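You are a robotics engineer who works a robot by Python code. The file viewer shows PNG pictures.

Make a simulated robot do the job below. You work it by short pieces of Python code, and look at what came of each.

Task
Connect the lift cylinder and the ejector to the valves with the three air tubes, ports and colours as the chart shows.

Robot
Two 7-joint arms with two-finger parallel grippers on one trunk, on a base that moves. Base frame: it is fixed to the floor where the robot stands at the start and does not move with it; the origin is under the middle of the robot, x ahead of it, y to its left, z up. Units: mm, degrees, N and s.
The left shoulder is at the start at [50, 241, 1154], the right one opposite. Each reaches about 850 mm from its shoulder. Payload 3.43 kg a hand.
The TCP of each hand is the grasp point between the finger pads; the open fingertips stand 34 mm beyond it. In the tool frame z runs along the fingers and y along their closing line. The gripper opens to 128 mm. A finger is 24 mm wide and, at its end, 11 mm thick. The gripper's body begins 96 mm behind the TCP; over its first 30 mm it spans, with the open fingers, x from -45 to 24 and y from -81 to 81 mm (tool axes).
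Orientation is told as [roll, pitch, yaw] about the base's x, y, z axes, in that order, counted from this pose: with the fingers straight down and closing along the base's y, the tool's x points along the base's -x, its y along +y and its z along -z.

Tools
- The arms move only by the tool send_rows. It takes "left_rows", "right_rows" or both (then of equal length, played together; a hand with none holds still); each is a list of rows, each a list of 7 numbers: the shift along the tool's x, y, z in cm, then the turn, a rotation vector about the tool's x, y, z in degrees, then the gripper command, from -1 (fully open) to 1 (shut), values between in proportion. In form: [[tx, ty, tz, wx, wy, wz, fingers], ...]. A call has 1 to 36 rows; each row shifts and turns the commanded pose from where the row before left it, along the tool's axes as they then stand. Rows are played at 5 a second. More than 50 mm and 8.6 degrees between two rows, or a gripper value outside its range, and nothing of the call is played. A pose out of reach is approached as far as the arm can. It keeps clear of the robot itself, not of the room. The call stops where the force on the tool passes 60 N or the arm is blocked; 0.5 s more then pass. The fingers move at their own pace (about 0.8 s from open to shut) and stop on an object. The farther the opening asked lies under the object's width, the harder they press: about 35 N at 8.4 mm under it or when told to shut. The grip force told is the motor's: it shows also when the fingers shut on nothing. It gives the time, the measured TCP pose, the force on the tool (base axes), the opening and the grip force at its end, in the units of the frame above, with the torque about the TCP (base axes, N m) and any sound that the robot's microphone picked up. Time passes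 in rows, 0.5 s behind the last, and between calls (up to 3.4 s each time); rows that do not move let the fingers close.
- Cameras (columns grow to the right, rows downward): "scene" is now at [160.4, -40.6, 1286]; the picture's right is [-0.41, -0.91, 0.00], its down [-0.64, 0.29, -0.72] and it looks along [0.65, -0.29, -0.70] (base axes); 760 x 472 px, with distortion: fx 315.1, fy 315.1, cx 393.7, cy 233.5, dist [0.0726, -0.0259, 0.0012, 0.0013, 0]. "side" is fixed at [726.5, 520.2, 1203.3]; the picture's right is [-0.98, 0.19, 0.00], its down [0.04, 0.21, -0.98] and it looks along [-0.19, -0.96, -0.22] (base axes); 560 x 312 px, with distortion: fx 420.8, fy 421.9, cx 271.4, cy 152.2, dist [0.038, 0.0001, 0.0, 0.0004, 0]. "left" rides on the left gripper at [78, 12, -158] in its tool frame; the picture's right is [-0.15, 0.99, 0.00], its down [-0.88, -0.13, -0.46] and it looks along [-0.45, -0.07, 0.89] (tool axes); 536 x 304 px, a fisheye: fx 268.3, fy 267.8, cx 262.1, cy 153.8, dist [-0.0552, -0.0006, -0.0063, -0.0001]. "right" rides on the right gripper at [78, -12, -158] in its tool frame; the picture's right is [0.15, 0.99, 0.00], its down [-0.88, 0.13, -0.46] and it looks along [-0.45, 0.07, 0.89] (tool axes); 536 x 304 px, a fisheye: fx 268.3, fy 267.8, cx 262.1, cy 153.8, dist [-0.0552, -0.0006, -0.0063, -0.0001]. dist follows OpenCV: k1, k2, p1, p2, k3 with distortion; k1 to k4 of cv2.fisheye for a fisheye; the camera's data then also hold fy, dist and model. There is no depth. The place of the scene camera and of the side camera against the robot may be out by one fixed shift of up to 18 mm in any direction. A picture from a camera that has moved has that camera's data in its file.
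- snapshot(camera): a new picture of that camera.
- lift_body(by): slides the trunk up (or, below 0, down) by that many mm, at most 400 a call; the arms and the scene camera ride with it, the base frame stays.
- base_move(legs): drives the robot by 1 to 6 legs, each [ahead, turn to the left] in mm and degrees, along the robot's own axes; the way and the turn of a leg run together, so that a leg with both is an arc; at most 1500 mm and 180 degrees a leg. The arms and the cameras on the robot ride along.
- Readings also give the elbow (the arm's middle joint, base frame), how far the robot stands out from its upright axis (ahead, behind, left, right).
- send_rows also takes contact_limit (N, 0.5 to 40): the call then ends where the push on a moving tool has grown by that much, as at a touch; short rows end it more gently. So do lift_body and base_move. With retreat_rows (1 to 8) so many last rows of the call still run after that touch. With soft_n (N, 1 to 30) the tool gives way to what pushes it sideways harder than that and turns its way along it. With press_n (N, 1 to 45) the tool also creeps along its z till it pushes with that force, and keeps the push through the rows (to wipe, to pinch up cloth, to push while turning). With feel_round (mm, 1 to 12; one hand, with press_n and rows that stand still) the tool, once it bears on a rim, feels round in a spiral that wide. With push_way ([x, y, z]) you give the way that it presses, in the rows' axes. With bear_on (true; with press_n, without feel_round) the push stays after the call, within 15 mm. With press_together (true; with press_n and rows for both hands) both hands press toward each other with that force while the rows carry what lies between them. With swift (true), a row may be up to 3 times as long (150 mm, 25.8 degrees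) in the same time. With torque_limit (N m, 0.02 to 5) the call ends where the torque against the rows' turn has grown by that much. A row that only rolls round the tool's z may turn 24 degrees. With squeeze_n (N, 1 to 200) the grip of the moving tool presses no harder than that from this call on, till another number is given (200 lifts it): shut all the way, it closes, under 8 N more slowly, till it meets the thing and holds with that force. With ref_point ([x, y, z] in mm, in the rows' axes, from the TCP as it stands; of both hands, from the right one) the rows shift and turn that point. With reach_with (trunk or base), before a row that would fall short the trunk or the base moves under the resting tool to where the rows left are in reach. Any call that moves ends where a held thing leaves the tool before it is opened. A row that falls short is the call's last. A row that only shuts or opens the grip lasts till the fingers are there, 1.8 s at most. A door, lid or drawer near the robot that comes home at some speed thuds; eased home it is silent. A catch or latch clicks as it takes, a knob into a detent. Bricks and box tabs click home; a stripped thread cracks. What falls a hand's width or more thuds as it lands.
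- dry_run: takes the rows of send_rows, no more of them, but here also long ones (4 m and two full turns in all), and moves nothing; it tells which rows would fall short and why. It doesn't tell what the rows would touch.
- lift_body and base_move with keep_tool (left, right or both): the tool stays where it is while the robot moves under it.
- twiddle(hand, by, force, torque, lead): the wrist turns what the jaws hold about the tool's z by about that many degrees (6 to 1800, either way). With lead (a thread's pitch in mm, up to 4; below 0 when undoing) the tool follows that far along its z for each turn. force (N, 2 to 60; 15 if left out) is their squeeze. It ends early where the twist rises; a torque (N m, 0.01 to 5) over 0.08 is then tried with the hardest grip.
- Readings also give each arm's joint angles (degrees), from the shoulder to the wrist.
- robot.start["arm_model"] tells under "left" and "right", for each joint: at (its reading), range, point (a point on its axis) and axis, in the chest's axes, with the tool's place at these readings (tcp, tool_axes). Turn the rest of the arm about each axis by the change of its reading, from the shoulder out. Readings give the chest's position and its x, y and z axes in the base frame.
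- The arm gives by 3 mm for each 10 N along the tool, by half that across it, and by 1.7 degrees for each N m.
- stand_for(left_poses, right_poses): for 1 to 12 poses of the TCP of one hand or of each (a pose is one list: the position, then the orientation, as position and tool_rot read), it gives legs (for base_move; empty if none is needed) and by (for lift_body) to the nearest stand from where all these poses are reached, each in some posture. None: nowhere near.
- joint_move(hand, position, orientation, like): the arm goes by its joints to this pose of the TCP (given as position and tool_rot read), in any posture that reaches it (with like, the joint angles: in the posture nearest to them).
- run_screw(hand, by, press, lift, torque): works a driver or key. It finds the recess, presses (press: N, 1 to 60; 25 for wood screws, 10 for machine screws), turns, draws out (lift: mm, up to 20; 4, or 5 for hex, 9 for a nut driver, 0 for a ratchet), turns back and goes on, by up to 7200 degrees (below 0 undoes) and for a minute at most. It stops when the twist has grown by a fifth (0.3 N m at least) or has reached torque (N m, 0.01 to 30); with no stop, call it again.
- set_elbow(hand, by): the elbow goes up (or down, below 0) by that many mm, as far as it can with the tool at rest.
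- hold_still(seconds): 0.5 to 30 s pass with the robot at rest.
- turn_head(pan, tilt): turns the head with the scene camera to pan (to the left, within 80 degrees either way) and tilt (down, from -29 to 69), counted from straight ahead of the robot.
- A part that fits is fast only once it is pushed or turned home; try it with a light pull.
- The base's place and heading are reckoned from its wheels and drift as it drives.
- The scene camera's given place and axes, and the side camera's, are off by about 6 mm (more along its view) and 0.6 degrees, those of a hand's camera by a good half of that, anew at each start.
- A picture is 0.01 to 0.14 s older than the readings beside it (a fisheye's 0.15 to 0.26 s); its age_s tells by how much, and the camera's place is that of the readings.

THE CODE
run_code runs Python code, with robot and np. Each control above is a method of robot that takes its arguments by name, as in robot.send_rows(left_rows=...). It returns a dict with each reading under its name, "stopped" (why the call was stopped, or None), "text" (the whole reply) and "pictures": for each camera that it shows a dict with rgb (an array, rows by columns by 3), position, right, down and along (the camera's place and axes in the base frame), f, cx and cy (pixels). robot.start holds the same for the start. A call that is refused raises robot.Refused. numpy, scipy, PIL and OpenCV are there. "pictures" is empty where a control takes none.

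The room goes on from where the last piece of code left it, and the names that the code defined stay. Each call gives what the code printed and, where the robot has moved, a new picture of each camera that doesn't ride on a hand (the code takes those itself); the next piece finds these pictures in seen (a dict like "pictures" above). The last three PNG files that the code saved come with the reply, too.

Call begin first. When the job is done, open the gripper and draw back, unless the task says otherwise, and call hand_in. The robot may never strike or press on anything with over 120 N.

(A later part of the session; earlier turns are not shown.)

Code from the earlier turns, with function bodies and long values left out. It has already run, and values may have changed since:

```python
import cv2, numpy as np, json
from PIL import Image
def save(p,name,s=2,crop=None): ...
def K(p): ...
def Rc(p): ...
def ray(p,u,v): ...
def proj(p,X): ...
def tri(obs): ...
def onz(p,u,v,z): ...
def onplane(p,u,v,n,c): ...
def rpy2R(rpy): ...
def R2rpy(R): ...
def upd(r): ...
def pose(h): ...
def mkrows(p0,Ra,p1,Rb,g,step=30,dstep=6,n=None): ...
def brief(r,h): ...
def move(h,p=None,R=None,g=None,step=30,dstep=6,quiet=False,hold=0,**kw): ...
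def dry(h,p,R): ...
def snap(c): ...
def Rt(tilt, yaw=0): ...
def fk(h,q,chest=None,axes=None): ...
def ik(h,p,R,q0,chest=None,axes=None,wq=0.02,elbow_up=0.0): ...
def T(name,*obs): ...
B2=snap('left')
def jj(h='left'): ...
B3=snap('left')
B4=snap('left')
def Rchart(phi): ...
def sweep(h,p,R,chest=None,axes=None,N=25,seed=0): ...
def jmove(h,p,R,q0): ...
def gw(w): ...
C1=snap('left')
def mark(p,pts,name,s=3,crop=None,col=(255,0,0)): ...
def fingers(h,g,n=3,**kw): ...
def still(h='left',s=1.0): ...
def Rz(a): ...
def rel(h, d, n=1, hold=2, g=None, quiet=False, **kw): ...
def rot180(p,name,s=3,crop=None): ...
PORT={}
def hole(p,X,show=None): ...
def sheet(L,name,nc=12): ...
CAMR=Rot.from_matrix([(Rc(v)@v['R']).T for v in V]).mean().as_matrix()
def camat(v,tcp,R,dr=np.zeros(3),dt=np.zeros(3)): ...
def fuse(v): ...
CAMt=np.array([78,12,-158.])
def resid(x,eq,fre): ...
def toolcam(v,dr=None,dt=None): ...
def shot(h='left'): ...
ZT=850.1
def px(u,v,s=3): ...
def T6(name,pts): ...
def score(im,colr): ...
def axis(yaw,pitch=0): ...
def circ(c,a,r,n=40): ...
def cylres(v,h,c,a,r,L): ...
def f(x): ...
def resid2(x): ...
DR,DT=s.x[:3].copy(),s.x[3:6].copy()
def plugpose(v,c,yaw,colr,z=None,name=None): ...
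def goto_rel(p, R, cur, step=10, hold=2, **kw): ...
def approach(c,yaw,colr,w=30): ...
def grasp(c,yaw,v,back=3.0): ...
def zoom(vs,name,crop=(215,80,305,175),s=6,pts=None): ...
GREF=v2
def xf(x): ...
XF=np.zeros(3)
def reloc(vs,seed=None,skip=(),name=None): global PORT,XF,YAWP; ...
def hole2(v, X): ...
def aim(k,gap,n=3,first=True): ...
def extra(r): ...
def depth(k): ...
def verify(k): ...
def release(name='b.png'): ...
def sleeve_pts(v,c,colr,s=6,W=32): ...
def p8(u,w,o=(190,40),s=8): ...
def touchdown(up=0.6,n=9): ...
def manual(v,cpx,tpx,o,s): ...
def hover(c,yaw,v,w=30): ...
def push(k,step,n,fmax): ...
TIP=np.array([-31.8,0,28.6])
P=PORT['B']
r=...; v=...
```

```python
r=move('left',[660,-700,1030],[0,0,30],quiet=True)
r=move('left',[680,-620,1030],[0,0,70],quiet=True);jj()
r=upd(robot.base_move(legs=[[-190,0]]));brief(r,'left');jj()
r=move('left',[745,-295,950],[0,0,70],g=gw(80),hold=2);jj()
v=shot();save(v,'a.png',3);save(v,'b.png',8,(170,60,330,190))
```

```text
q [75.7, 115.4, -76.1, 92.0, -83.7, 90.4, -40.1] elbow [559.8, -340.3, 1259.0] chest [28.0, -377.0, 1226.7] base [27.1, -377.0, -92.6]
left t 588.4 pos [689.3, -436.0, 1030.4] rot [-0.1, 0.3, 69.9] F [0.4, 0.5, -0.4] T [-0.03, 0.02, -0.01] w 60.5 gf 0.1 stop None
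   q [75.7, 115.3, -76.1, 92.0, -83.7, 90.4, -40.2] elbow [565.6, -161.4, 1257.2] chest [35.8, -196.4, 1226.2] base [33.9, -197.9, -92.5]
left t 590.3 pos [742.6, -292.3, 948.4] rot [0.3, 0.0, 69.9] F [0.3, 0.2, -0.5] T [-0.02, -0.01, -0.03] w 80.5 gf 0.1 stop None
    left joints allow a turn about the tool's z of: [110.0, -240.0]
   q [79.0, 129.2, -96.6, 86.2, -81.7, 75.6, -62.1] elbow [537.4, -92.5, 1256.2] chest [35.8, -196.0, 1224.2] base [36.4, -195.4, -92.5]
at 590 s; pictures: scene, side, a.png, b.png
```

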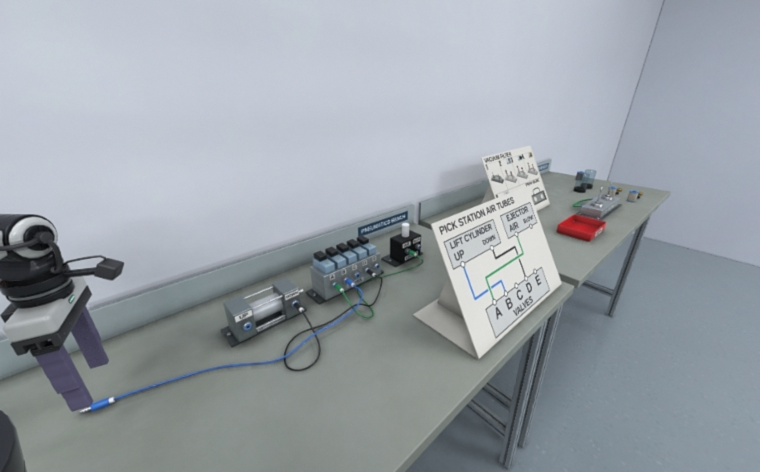

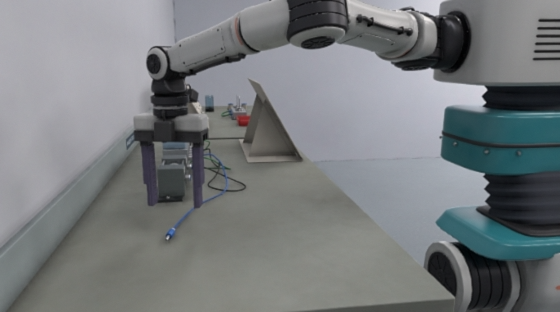

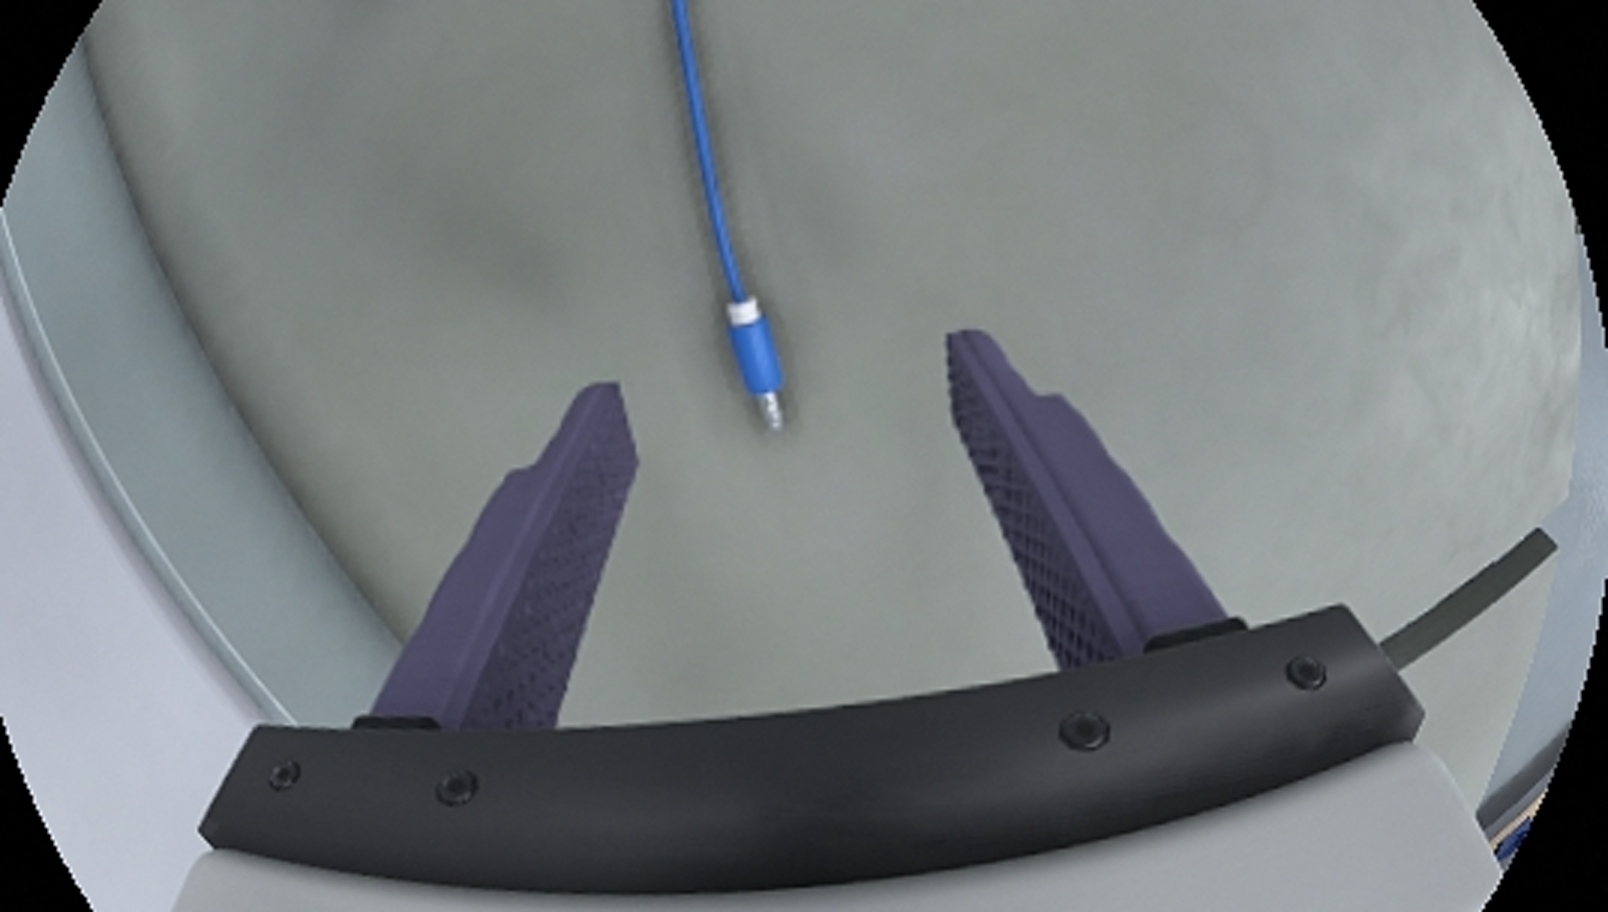

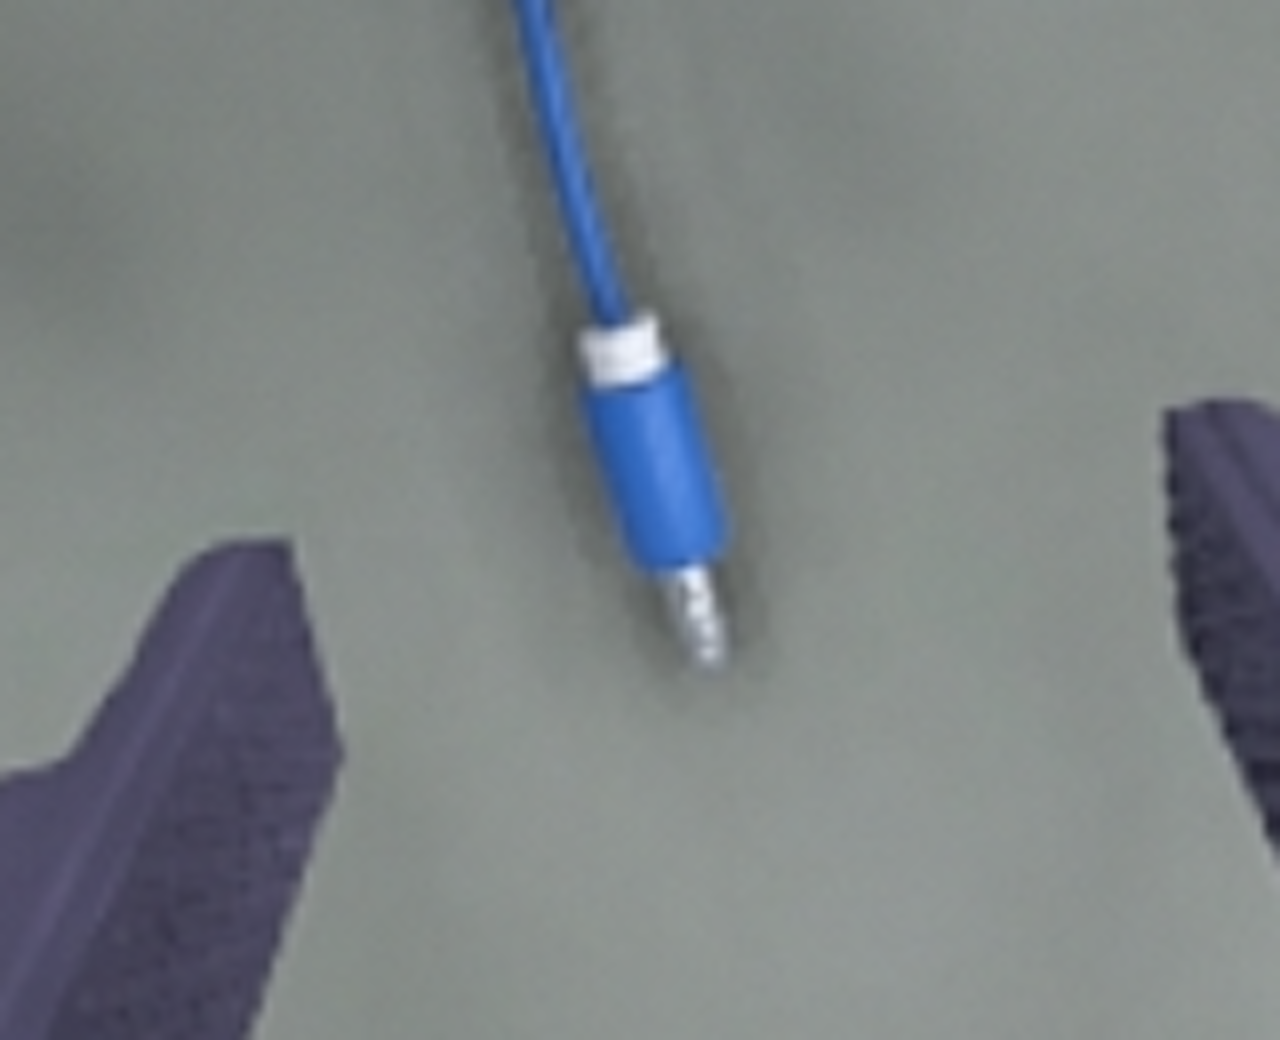

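```python
c,yaw=manual(v,(622,353),(712,672),(170,60),8)
c,yaw2,v=approach(c,yaw,'blue',w=30)
yaw=(yaw+yaw2)/2
v0,v1=grasp(c,yaw,v,back=2.8)
r=rel('left',[0,0,30],n=3);v2=shot();HREF=v2;jj()
zoom([GREF,v0,v2],'b.png',pts=[TIP])
r=move('left',[730,-380,980],[0,0,50],step=15,quiet=True)
r=move('left',[690,-460,990],[0,0,10],step=15,quiet=True)
P=PORT['UP']
r=move('left',[P[0]-62,P[1],970],[0,0,YAWP],step=15,quiet=True)
r=move('left',[P[0]-62,P[1],937],[0,0,YAWP],step=15,hold=2);jj()
v=shot();mark(v,list(PORT.values()),'a.png',3)
```

```text
plug [ 755.  -289.8  856.1] yaw 75.1 len 43.0
plug [ 754.7 -289.5  856.1] yaw 75.3 r 6.2 L 22.4 res 0.24 in tool [ -6.6 -10.6  91.6]
  -> [755.7, -295.0, 905.0] [0.1, 0.1, 75.5] [-0.2, -0.3, -0.3]  []
plug [ 755.1 -288.8  856.1] yaw 76.0 r 6.2 L 21.9 res 0.24 in tool [-5.   1.7 49.9]
  -> [755.2, -292.4, 886.0] [0.1, 0.1, 75.5] [0.3, -0.4, -1.8]  []
touch [755.8, -293.0, 883.8] [0.06, 0.02, 2.4]
   [754.3, -291.9, 884.1] [0.1, 0.1, 75.5] F [-1.5, -1.3, 0.8] T [0.04, 0.01, 0.0] w 30.0  []
left t 599.5 pos [754.4, -291.8, 884.1] rot [0.1, 0.1, 75.5] F [-0.7, -0.9, -0.5] T [0.02, 0.01, -0.02] w 18.1 gf 0.0 stop None
    left joints allow a turn about the tool's z of: [110.0, -230.0]
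left t 600.9 pos [754.4, -291.9, 884.1] rot [0.1, 0.1, 75.5] F [-0.5, -0.9, 0.1] T [-0.02, -0.02, 0.0] w 11.6 gf 34.5 stop None
    left joints allow a turn about the tool's z of: [110.0, -230.0]
   [755.0, -292.6, 913.7] [0.1, 0.1, 75.5] F [1.2, 0.2, -0.3] T [-0.02, 0.05, 0.02] w 11.6  []
   q [84.6, 126.2, -105.0, 81.3, -83.5, 71.5, -58.5] elbow [543.2, -103.8, 1243.2] chest [35.9, -197.5, 1233.5] base [36.4, -195.4, -92.5]
left t 609.2 pos [643.2, -530.3, 937.6] rot [0.0, -0.2, -3.5] F [0.6, 0.0, 0.2] T [-0.01, 0.03, -0.01] w 11.6 gf 35.0 stop None
    left joints allow a turn about the tool's z of: [70.0, -270.0]
   q [74.1, 99.7, -85.5, 89.9, -87.5, 78.8, -100.9] elbow [581.7, -241.5, 1230.9] chest [35.7, -196.8, 1222.1] base [36.4, -195.4, -92.5]
at 609 s; pictures: scene, side, b.png, a.png
```

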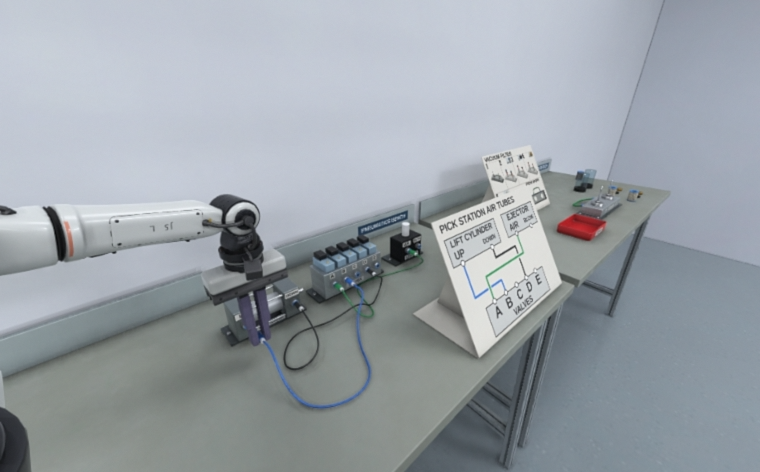

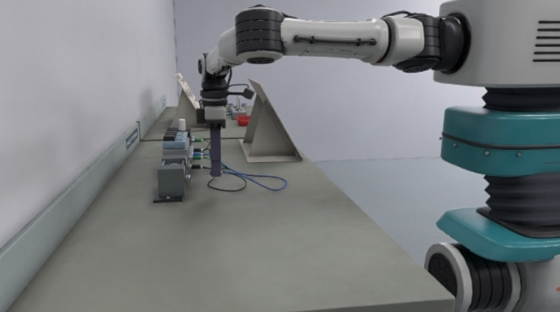

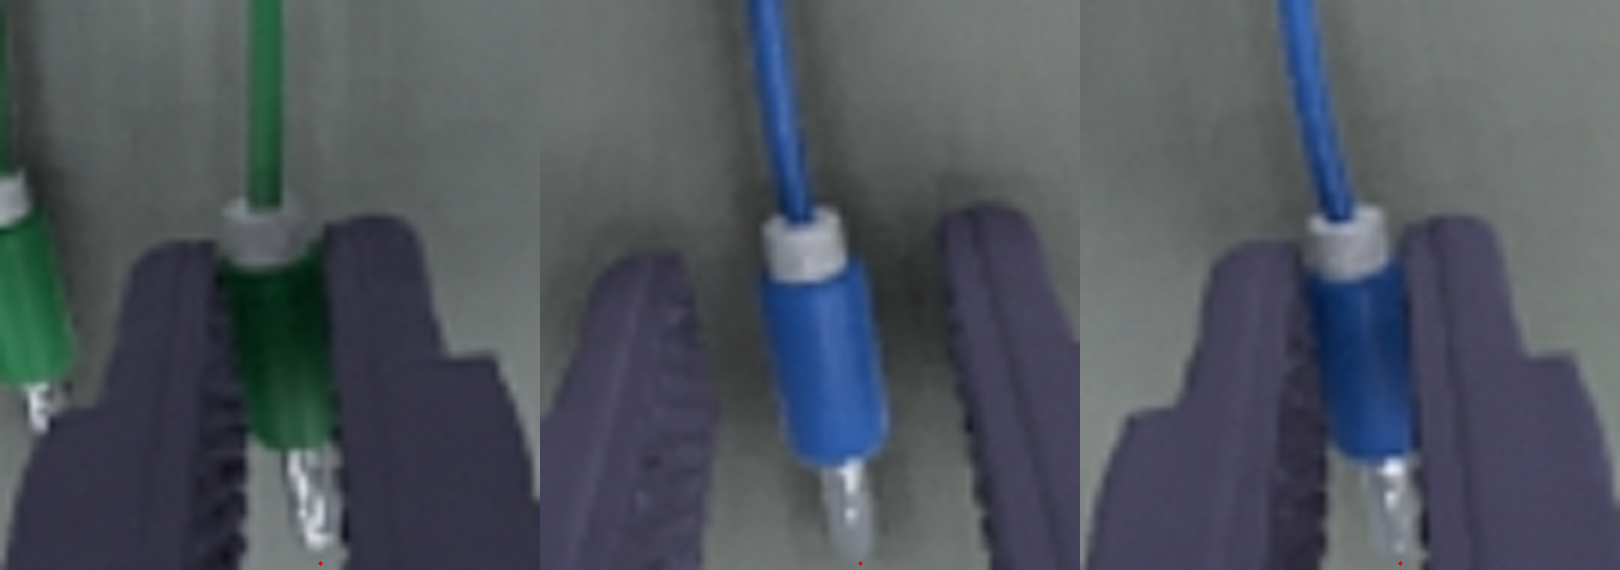

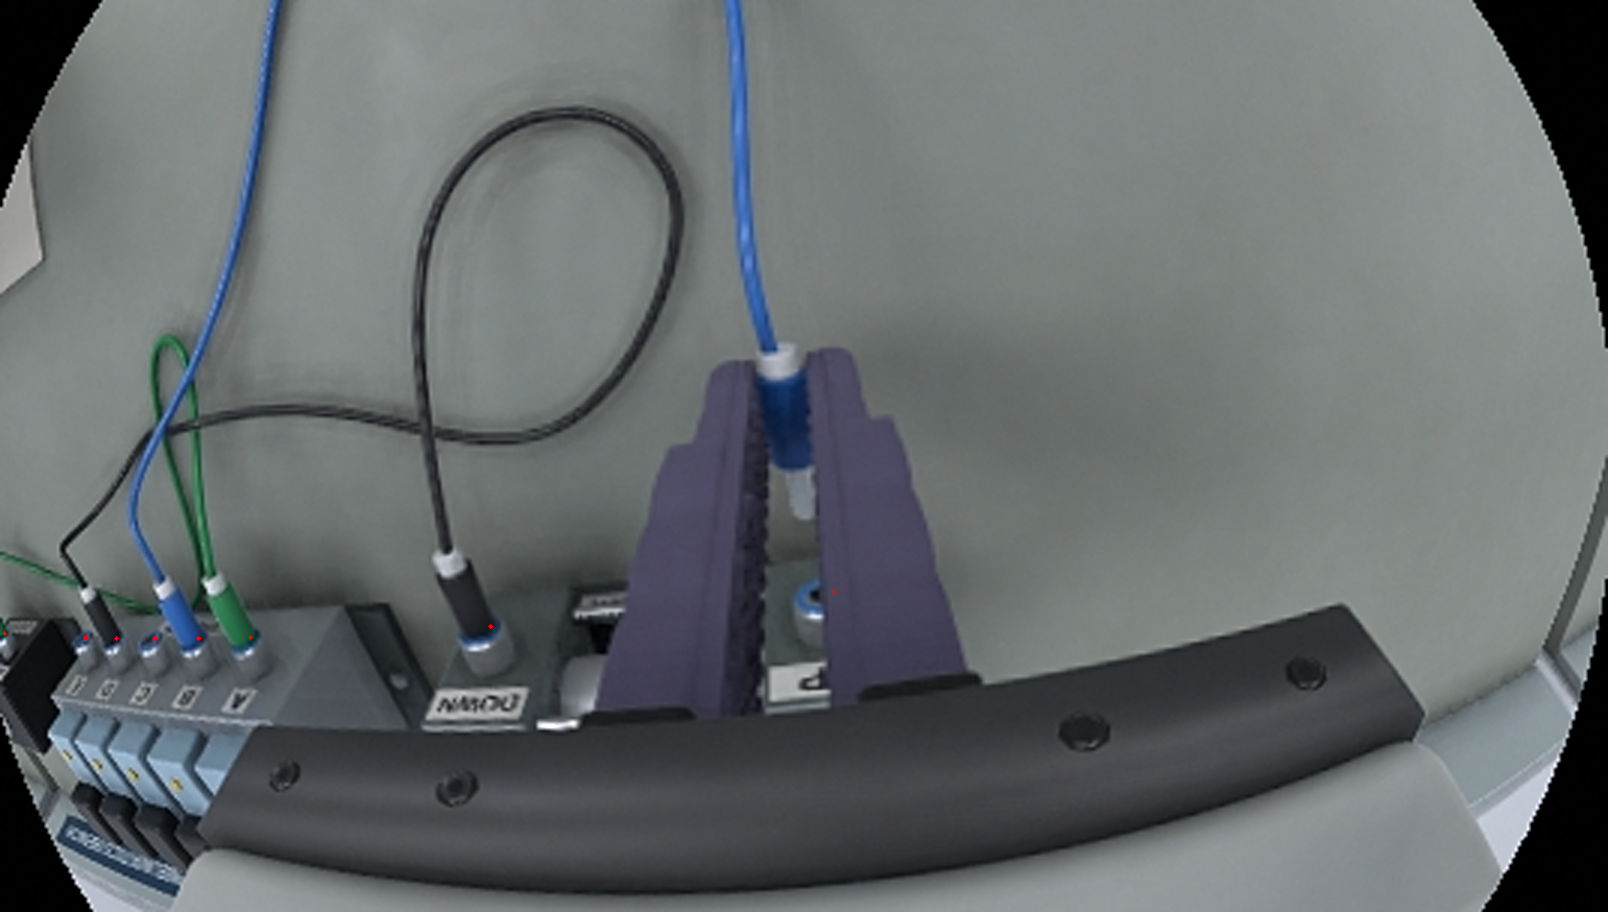

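```python
TIP=np.array([-31.2,0,28.8])
d=onz(v,*px(817,597),899.8)-PORT['UP'];print(d);XF=XF+[d[0],d[1],0];PORT=xf(XF)
v=aim('UP',7,n=4)
r=push('UP',2.0,9,7)
if depth('UP')[0]>5:
    r=push('UP',1.2,18,22)
    if any('snap' in l for l in extra(r)):
        verify('UP');v=release()
```

```text
[ 1.2 -5.4 -0. ]
  -> [668.6, -532.4, 928.3] [0.0, -0.2, -3.5] [0.4, 0.4, -0.2]  []
  hole [ 707.1 -533.7  899.8] pred [ 707.3 -533.8  899.8] err along/side/up -0.3 1.1 -0.4 rpy [-0.  -0.2 -3.5]
  hole [ 706.9 -531.6  899.8] pred [ 707.3 -533.8  899.8] err along/side/up -0.6 -0.0 0.4 rpy [ 0.  -0.2 -3.4]
  hole [ 706.8 -531.6  899.8] pred [ 707.3 -533.8  899.8] err along/side/up -0.8 -0.1 0.3 rpy [-0.  -0.2 -3.4]
  hole [ 706.7 -531.8  899.8] pred [ 707.3 -533.8  899.8] err along/side/up 0.3 0.5 0.1 rpy [-0.  -0.2 -3.4]
  d [-5.9  1.8 -1.2] F [ 0.1  0.  -0.2] T [0.0, 0.03, -0.02] w 11.6 []
  d [-5.8  2.1 -0.7] F [ 0.2  0.1 -0.3] T [-0.02, -0.01, 0.0] w 11.6 []
  d [-1.6  1.7 -0.6] F [ 0.2  0.  -0.1] T [-0.02, -0.02, -0.02] w 11.6 []
  d [-0.7  1.7 -1. ] F [ 0.1  0.2 -0.1] T [-0.01, 0.02, -0.02] w 11.6 []
  d [ 0.7  1.9 -1.6] F [ 0.3  0.3 -0.3] T [-0.02, 0.03, -0.03] w 11.6 []
  d [3.2 0.6 0.7] F [ 0.1  0.2 -0.4] T [-0.01, 0.01, 0.0] w 11.6 []
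  d [ 3.7  3.  -1.1] F [-1.6  1.4 -0.2] T [0.06, 0.05, 0.08] w 11.6 []
  d [ 6.3  2.1 -1.5] F [-3.4  1.2  0. ] T [0.06, 0.1, 0.04] w 11.6 []
  d [7.4 1.5 0.3] F [-4.7  1.4 -0.7] T [0.05, 0.1, 0.06] w 11.6 []
  d [ 8.8  2.1 -0.6] F [-2.9  1.  -0.4] T [0.06, 0.09, 0.01] w 11.6 []
  d [ 8.8  2.7 -0.6] F [-3.6  1.   0.3] T [0.04, 0.12, 0.03] w 11.6 []
  d [ 9.3  2.6 -0.6] F [-5.4  1.4 -0.2] T [0.08, 0.13, 0.05] w 11.6 []
  d [11.6  2.5 -1.1] F [-6.8  1.3  0.1] T [0.07, 0.17, 0.0] w 11.6 []
  d [11.7  2.6 -1.2] F [-7.3  1.5  0.1] T [0.04, 0.17, 0.01] w 11.6 []
  d [12.2  2.  -0.8] F [-9.9  1.7 -0.5] T [0.06, 0.29, 0.04] w 11.6 []
  d [12.4  1.8 -0.9] F [-10.8   1.2  -0.8] T [0.03, 0.3, 0.01] w 11.6 []
  d [12.3  2.5 -1.4] F [-12.5   2.   -0.7] T [0.03, 0.37, 0.05] w 11.6 []
  d [12.5  2.6 -1.4] F [-13.    1.2  -0.8] T [0.04, 0.41, 0.07] w 11.6 []
  d [16.5  2.8 -1.1] F [-10.2  -0.2  -0.9] T [0.03, 0.32, -0.01] w 11.6 ['heard: snap']
  d [17.8  2.5 -1.4] F [-10.4  -0.5  -1.1] T [0.0, 0.27, -0.05] w 11.6 []
  d [17.8  2.4 -1.4] F [-12.2   0.4  -0.4] T [0.02, 0.3, 0.02] w 11.6 []
  d [17.7  2.4 -1.5] F [-12.6  -0.5  -0.7] T [0.03, 0.3, -0.03] w 11.6 []
  d [17.7  2.4 -1.5] F [-14.6   0.2  -0.6] T [0.03, 0.39, 0.01] w 11.6 []
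 pull
  d [17.8  2.5 -1.4] Fa -12.3 []
  d [17.8  2.6 -1.4] Fa -9.4 []
  d [17.8  2.5 -1.3] Fa -4.9 []
  d [17.8  2.5 -1.3] Fa -2.8 []
  d [17.7  2.5 -1.4] Fa 0.6 []
  d [17.8  2.6 -1.2] Fa 3.0 []
  d [17.6  2.  -0. ] Fa 5.0 []
  d [17.6  2.  -0. ] Fa 5.3 []
  d [17.5  2.1 -0.1] Fa 7.4 []
  rest [17.5  2.1 -0.1] [0.01, -2.81, -0.14]
left t 645.5 pos [693.6, -528.3, 928.1] rot [0.3, 0.3, -3.5] F [-0.2, -0.4, 0.4] T [0.05, -0.02, -0.01] w 20.6 gf 0.1 stop None
    left joints allow a turn about the tool's z of: [60.0, -280.0]
   [693.3, -528.3, 953.7] [0.3, 0.2, -3.5] F [-0.1, 0.0, 0.5] T [0.02, -0.03, -0.01] w 20.6  []
   [679.4, -526.8, 974.2] [0.2, 0.1, -3.6] F [0.3, 0.1, -0.1] T [0.0, -0.02, 0.0] w 60.3  []
at 648 s; pictures: scene, side, a.png, b.png
```

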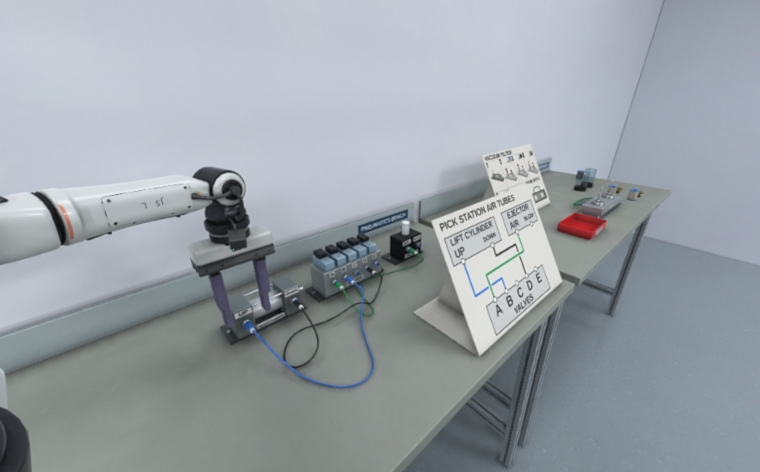

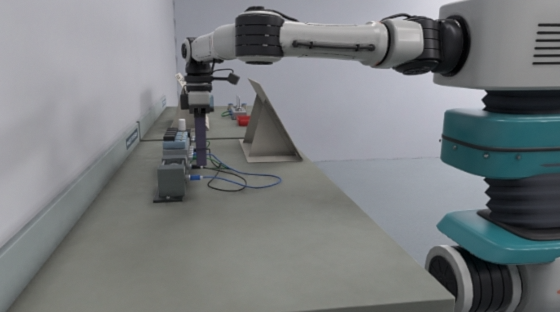

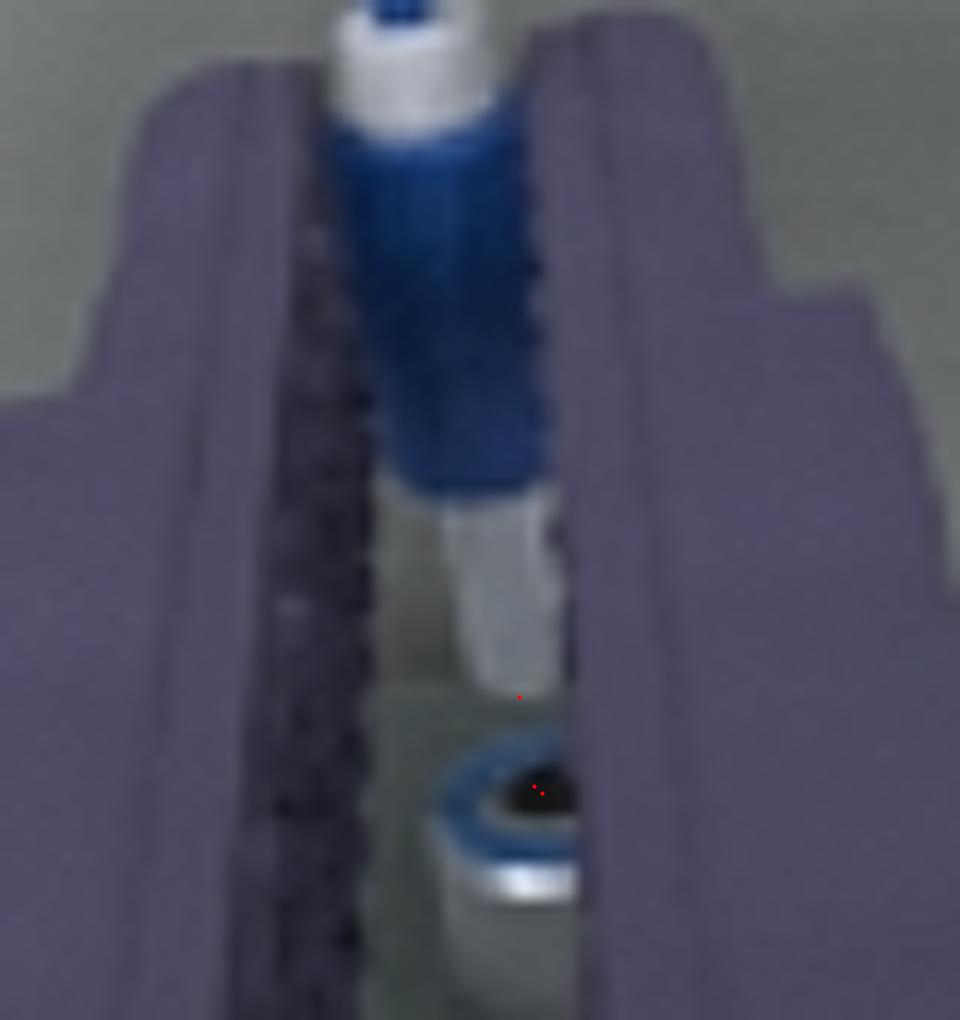

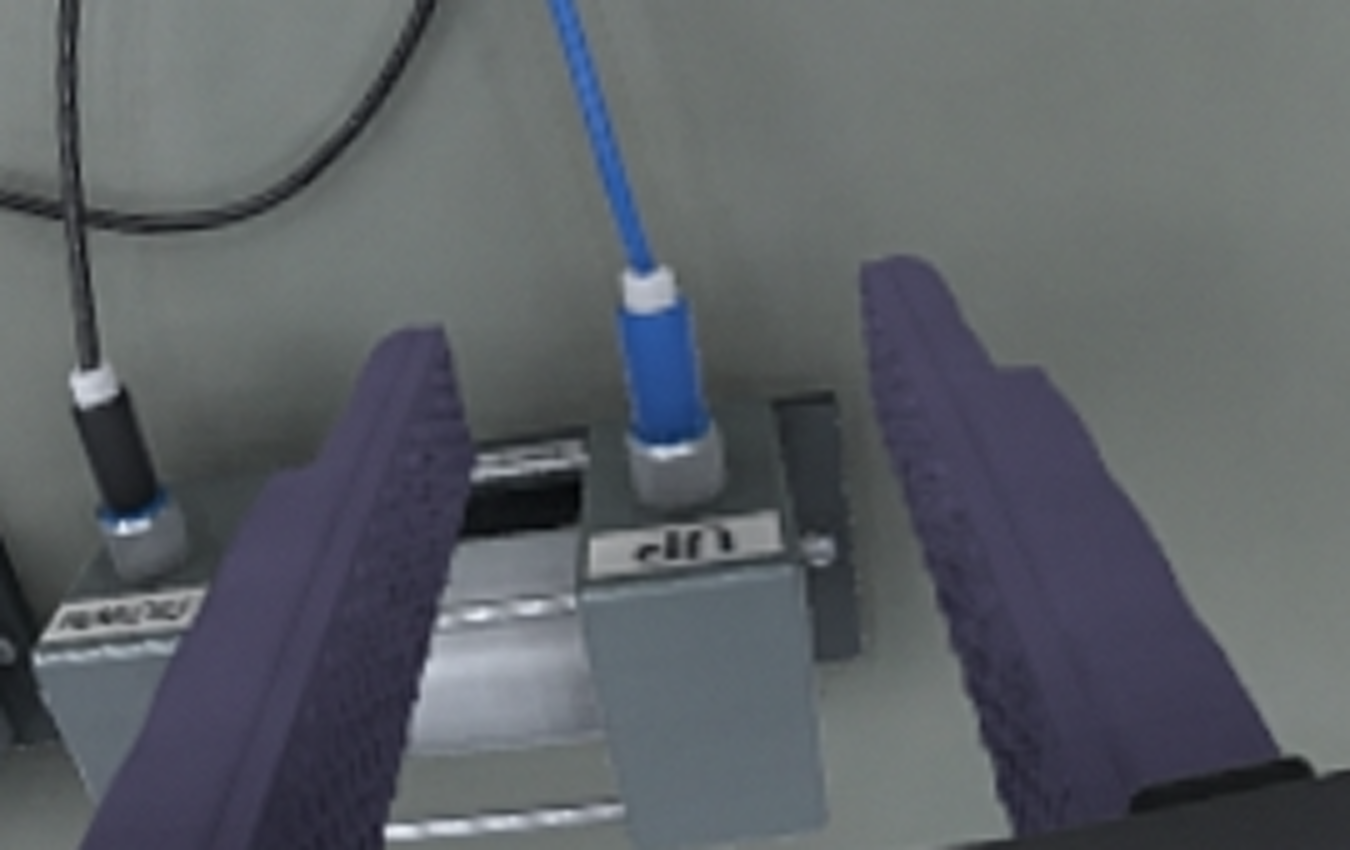

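```python
def recal(v):
    R=Rc(v).T@CAMR.T;t=v['position']-R@CAMt;c=camat(v,t,R,DR,DT);c['tcp'],c['R']=t,R;return c
b2,b3,b4,c1=[recal(q) for q in (B2,B3,B4,C1)]
oBR=T('botR',(b2,590,102),(b3,846,100),(b4,874,80));oBL=T('botL',(b2,642,653),(b3,917,643),(b4,948,624))
oA=onz(b4,*px(552,299),899.8);oE=onz(b4,*px(532,122),899.8);oU=onz(b4,*px(607,610),899.8);print(oA,oE,oU)
print(onz(c1,*px(424,331),899.8),onz(c1,*px(415,99),899.8),onz(c1,*px(453,549),899.8))
oKR=onz(c1,*px(512,127),ZT+4);print('base back right',oKR,[onz(c1,*px(*q),ZT+4) for q in [(514,300),(530,520)]])
oBR=onz(b4,*px(874,80),ZT+2);oBL=onz(b4,*px(948,624),ZT+2);print(oBR,oBL)
r=move('left',[640,-600,1040],[0,0,-3.5],g=gw(128),quiet=True)
r=move('left',[560,-650,1060],[0,0,-3.5],hold=2);jj()
v=shot();mark(v,list(PORT.values()),'a.png',3)
```

```text
botR [ 443.3 -873.1  853.2] [0.4 1.6 1.3]
botL [ 486.1 -453.1  852.5] [0.1 1.1 1.2]
[ 710.4 -750.1  899.8] [ 703.6 -893.   899.8] [ 721.1 -526.4  899.8]
[ 702.6 -749.1  899.8] [ 696.6 -892.2  899.8] [ 707.6 -635.5  899.8]
base back right [ 631.2 -889.3  854.1] [array([ 644.2, -771. ,  854.1]), array([ 658.7, -641.9,  854.1])]
[ 443.7 -874.8  852.1] [ 486.7 -454.   852.1]
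left t 650.6 pos [558.3, -648.6, 1060.7] rot [-0.1, -0.2, -3.1] F [0.3, -0.5, -0.2] T [0.02, -0.04, -0.04] w 127.8 gf 0.0 stop None
    left joints allow a turn about the tool's z of: [80.0, -260.0]
   q [81.9, 76.7, -66.4, 81.1, -94.6, 105.1, -87.3] elbow [568.0, -358.1, 1219.6] chest [36.0, -195.5, 1224.4] base [36.4, -195.4, -92.5]
at 651 s; pictures: scene, side, a.png
```

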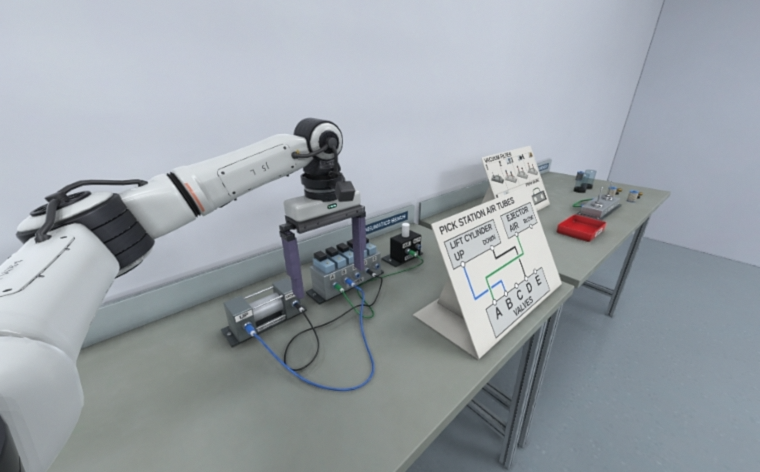

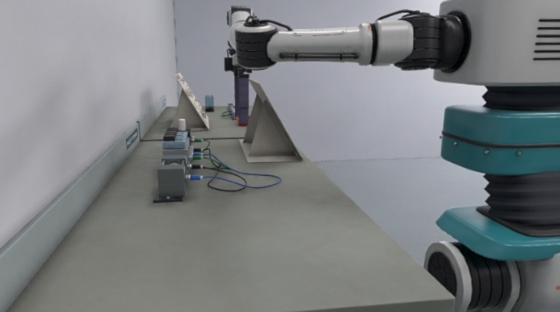

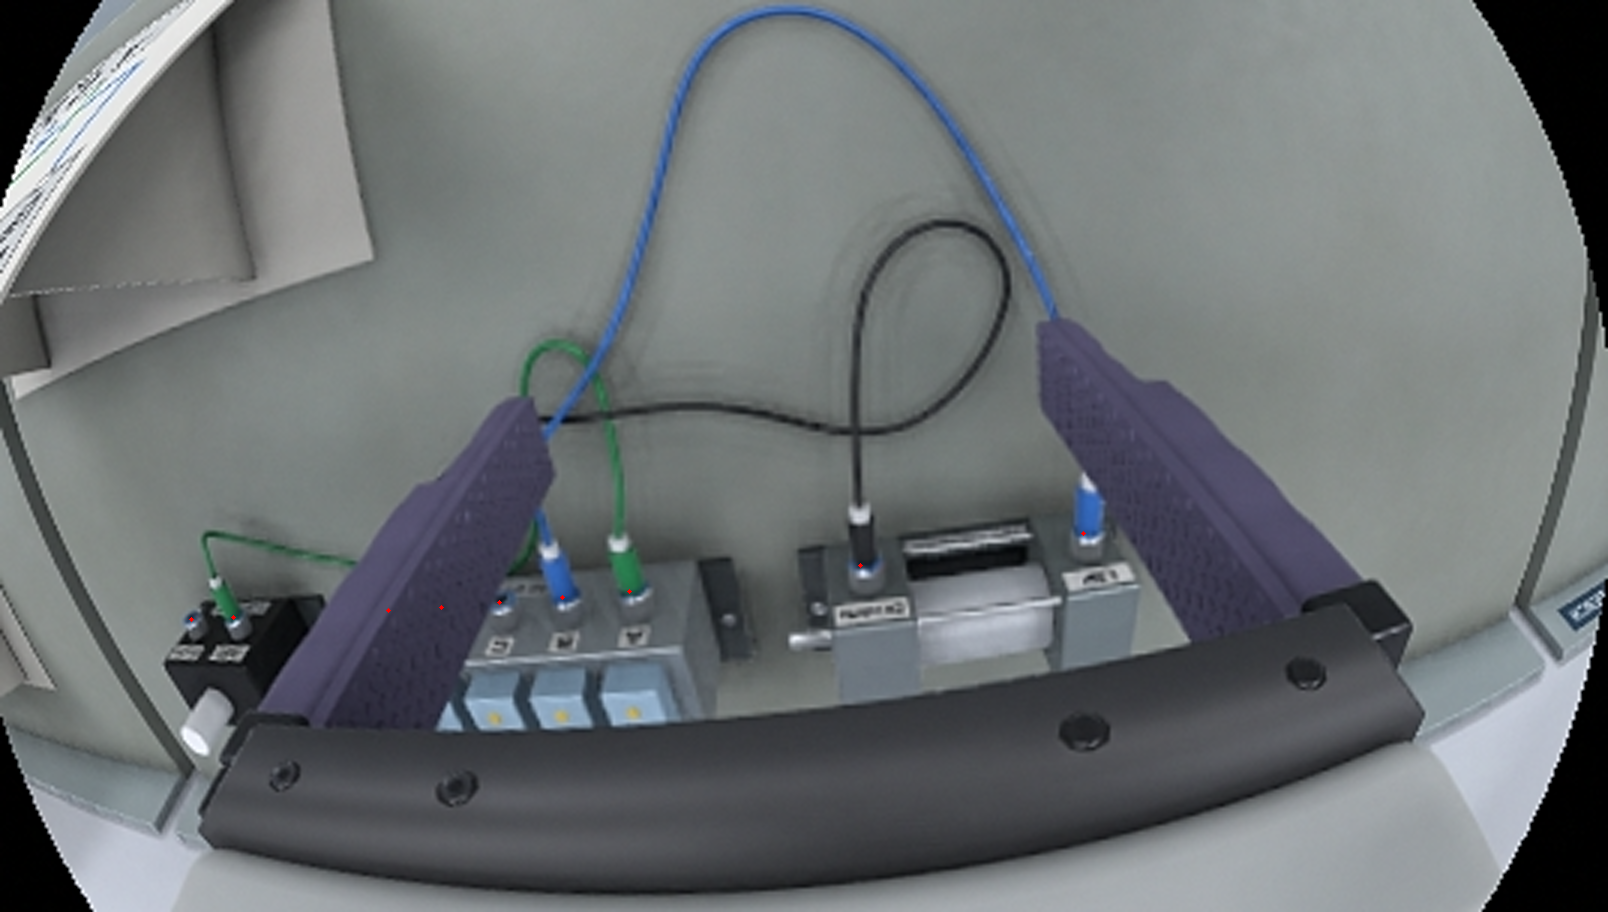

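```python
eA=np.array([702.6,-749.1,899.8]);eyaw=-2.45
def e2n(X): return Rz(YAWP-eyaw)@(np.array(X,float)-eA)+PORT['A']
FOOT=np.array([[443.5,-874,ZT],[486.5,-453.5,ZT],[674.3,-471.5,ZT],[631.2,-890.5,ZT]])
def topview(v,name,x0=400,x1=800,y0=-1100,y1=-300,s=2,z=ZT+2,foot=True):
    ys=np.arange(y1,y0,-1/s);xs=np.arange(x1,x0,-1/s)
    Y,X=np.meshgrid(ys,xs);P=np.stack([X.ravel(),Y.ravel(),np.full(X.size,z)],1)
    uv=proj(v,P).reshape(*X.shape,2).astype(np.float32)
    im=cv2.remap(v['rgb'],uv[...,0],uv[...,1],cv2.INTER_CUBIC)
    tp=lambda p:(int((y1-p[1])*s),int((x1-p[0])*s))
    for x in range(x0,x1+1,50): cv2.line(im,tp((x,y1)),tp((x,y1-8)),(255,255,0),1);cv2.putText(im,str(x),tp((x-2,y1-9)),0,.45,(255,255,0),1)
    for y in range(y0,y1+1,50): cv2.line(im,tp((x0,y)),tp((x0+8,y)),(255,255,0),1);cv2.putText(im,str(y),tp((x0+10,y+10)),0,.45,(255,255,0),1)
    for x in range(x0,x1+1,50):
        for y in range(y0,y1+1,50): cv2.circle(im,tp((x,y)),1,(255,255,0),-1)
    if foot: cv2.polylines(im,[np.array([tp(e2n(p)) for p in FOOT])],True,(255,0,0),1)
    for k,p in PORT.items(): cv2.circle(im,tp(p),3,(255,0,255),-1)
    Image.fromarray(im).save(name)
print([e2n(p) for p in FOOT])
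topview(v,'a.png')
```

```text
[array([ 432.5, -876.6,  850.2]), array([ 482.9, -456.9,  850.2]), array([ 670.4, -478.2,  850.2]), array([ 619.9, -896.3,  850.2])]
at 651 s; pictures: a.png
```

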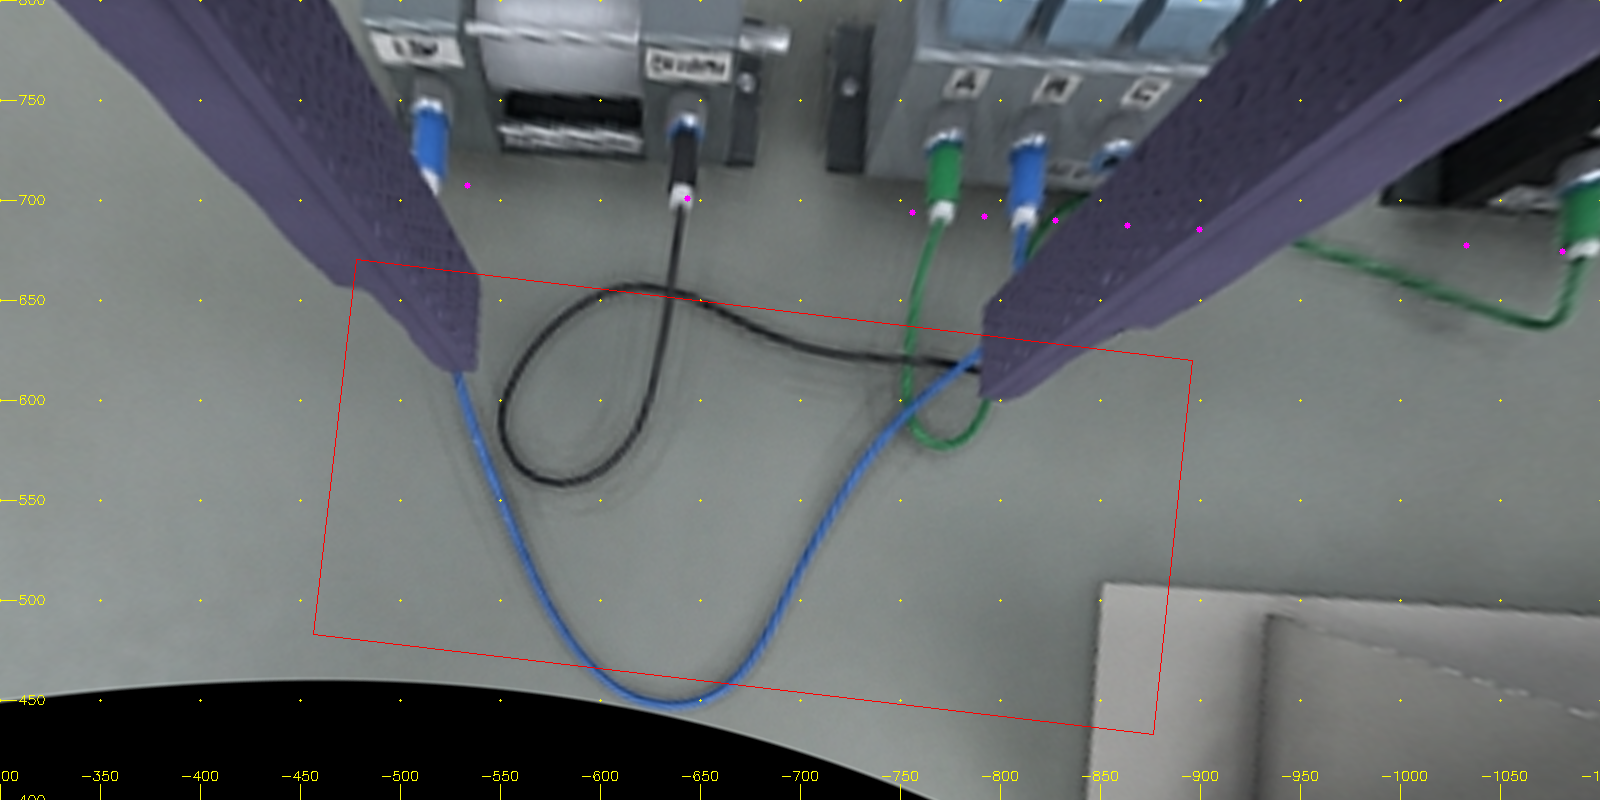

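```python
r=move('left',[490,-635,930],[0,0,45],g=gw(3),step=25,quiet=True)
r=move('left',[490,-635,887],[0,0,45],step=8,contact_limit=3,hold=2)
touchdown(0.7)
for d in [(20,110,0),(80,80,0),(75,10,0)]:
    r=rel('left',d,n=12,hold=1,contact_limit=3)
    if r['stopped']: break
save(snap('side'),'b.png',6,(130,120,330,240))
save(snap('scene'),'a.png',3,(150,220,480,440))
```

```text
left t 655.1 pos [491.4, -635.7, 886.8] rot [-0.1, 0.0, 44.9] F [0.3, 0.5, 0.0] T [0.0, -0.01, -0.03] w 2.9 gf 0.1 stop None
    left joints allow a turn about the tool's z of: [140.0, -190.0]
touch [491.1, -636.7, 883.9] [0.26, 0.11, 1.72]
   [503.6, -569.5, 884.0] [-0.2, 0.1, 44.9] F [-0.8, 0.5, 0.7] T [0.0, 0.01, 0.02] w 2.9 stopped in row 9 (left hand): the force on the tool changed by as much as was asked; the commanded pose now lies on the row's line, as far along as the tool got []
at 665 s; pictures: scene, side, b.png, a.png
```

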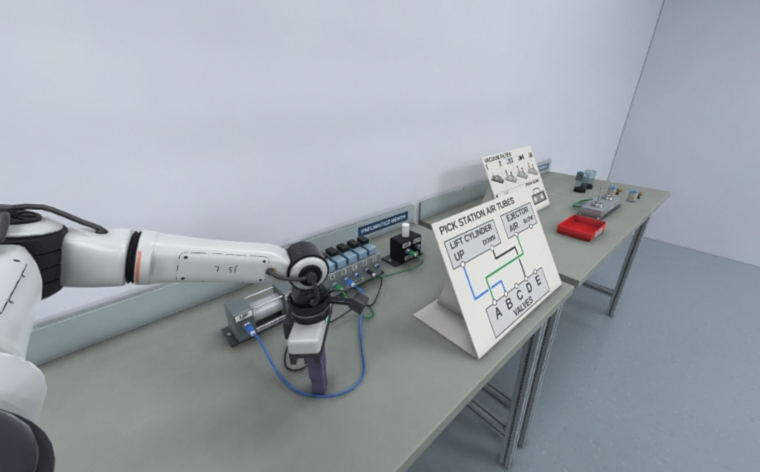

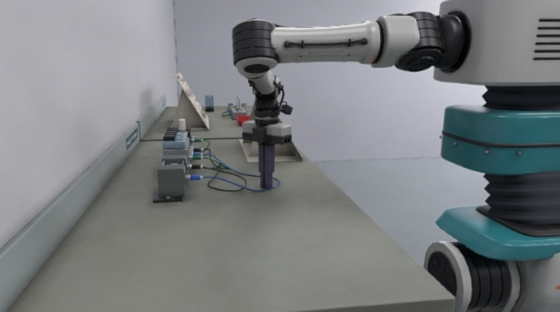

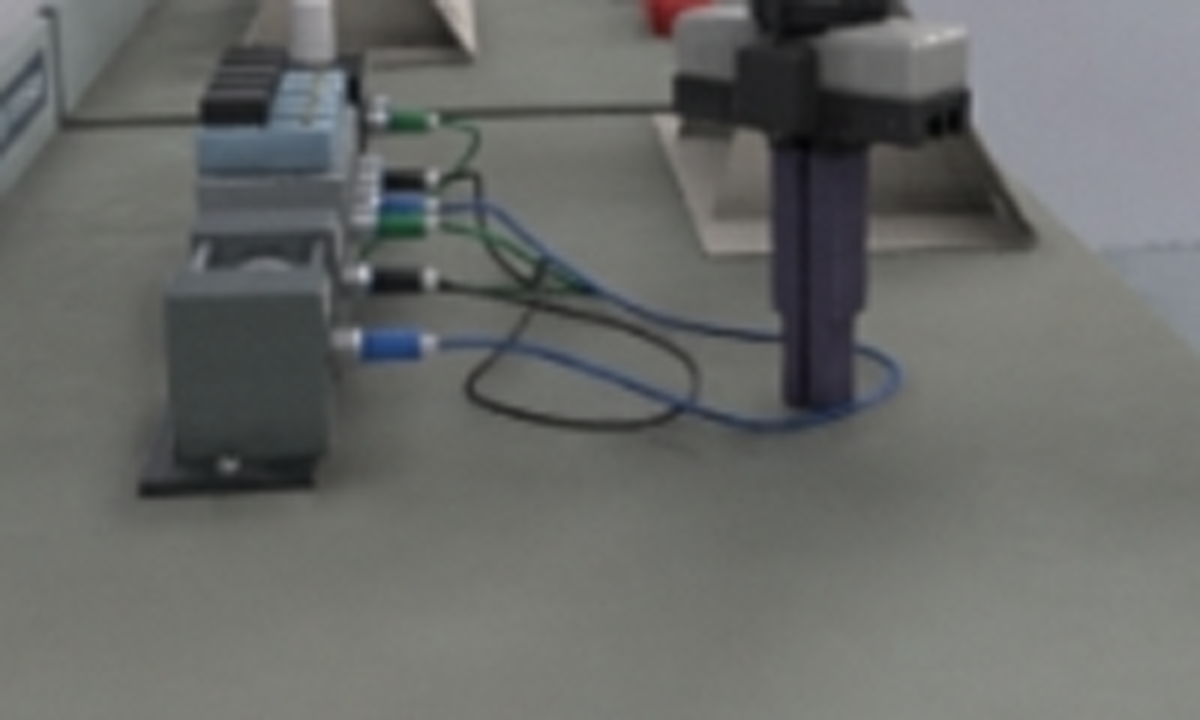

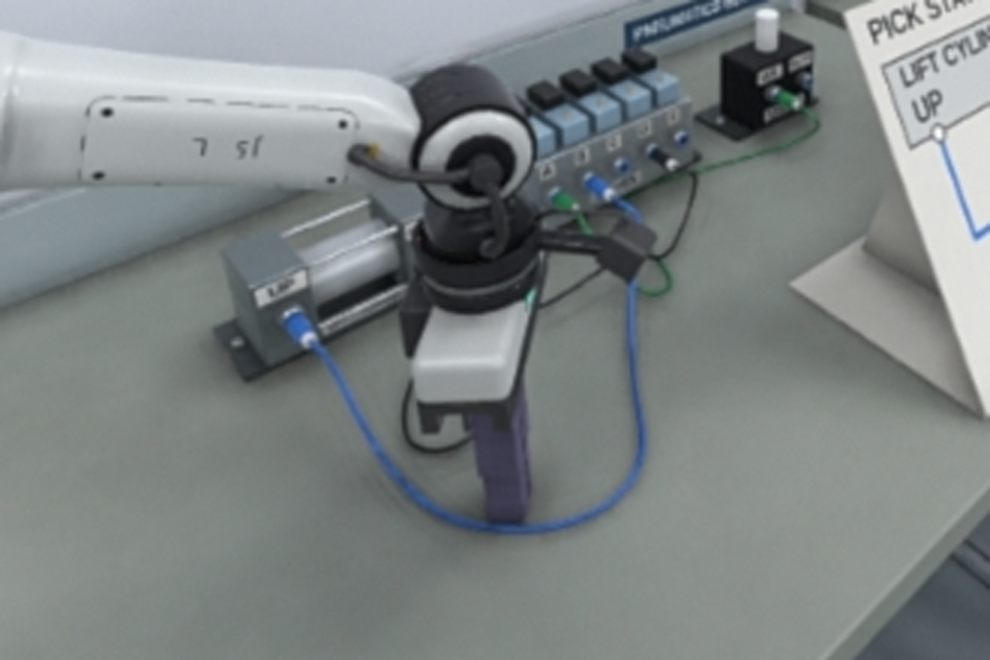

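```python
rel('left',[0,0,0.7],quiet=True)
for d in [(10,55,0),(80,75,0),(80,10,0)]:
    r=rel('left',d,n=10,hold=2,contact_limit=4.5)
    if r['stopped']: break
save(snap('side'),'b.png',6,(130,120,330,240))
save(snap('scene'),'a.png',3,(100,220,480,440))
```

```text
[515.4, -513.4, 884.8] [0.2, 0.1, 45.0] F [-0.3, -0.3, -0.5] T [0.0, -0.02, 0.01] w 2.8  []
   [596.7, -439.1, 884.1] [0.2, 0.1, 45.0] F [0.3, -0.1, 0.4] T [-0.03, -0.02, 0.01] w 2.8  []
   [674.3, -428.9, 885.6] [0.2, 0.2, 45.0] F [0.0, -1.2, -0.4] T [-0.01, 0.01, 0.0] w 2.8  []
at 678 s; pictures: scene, side, b.png, a.png
```

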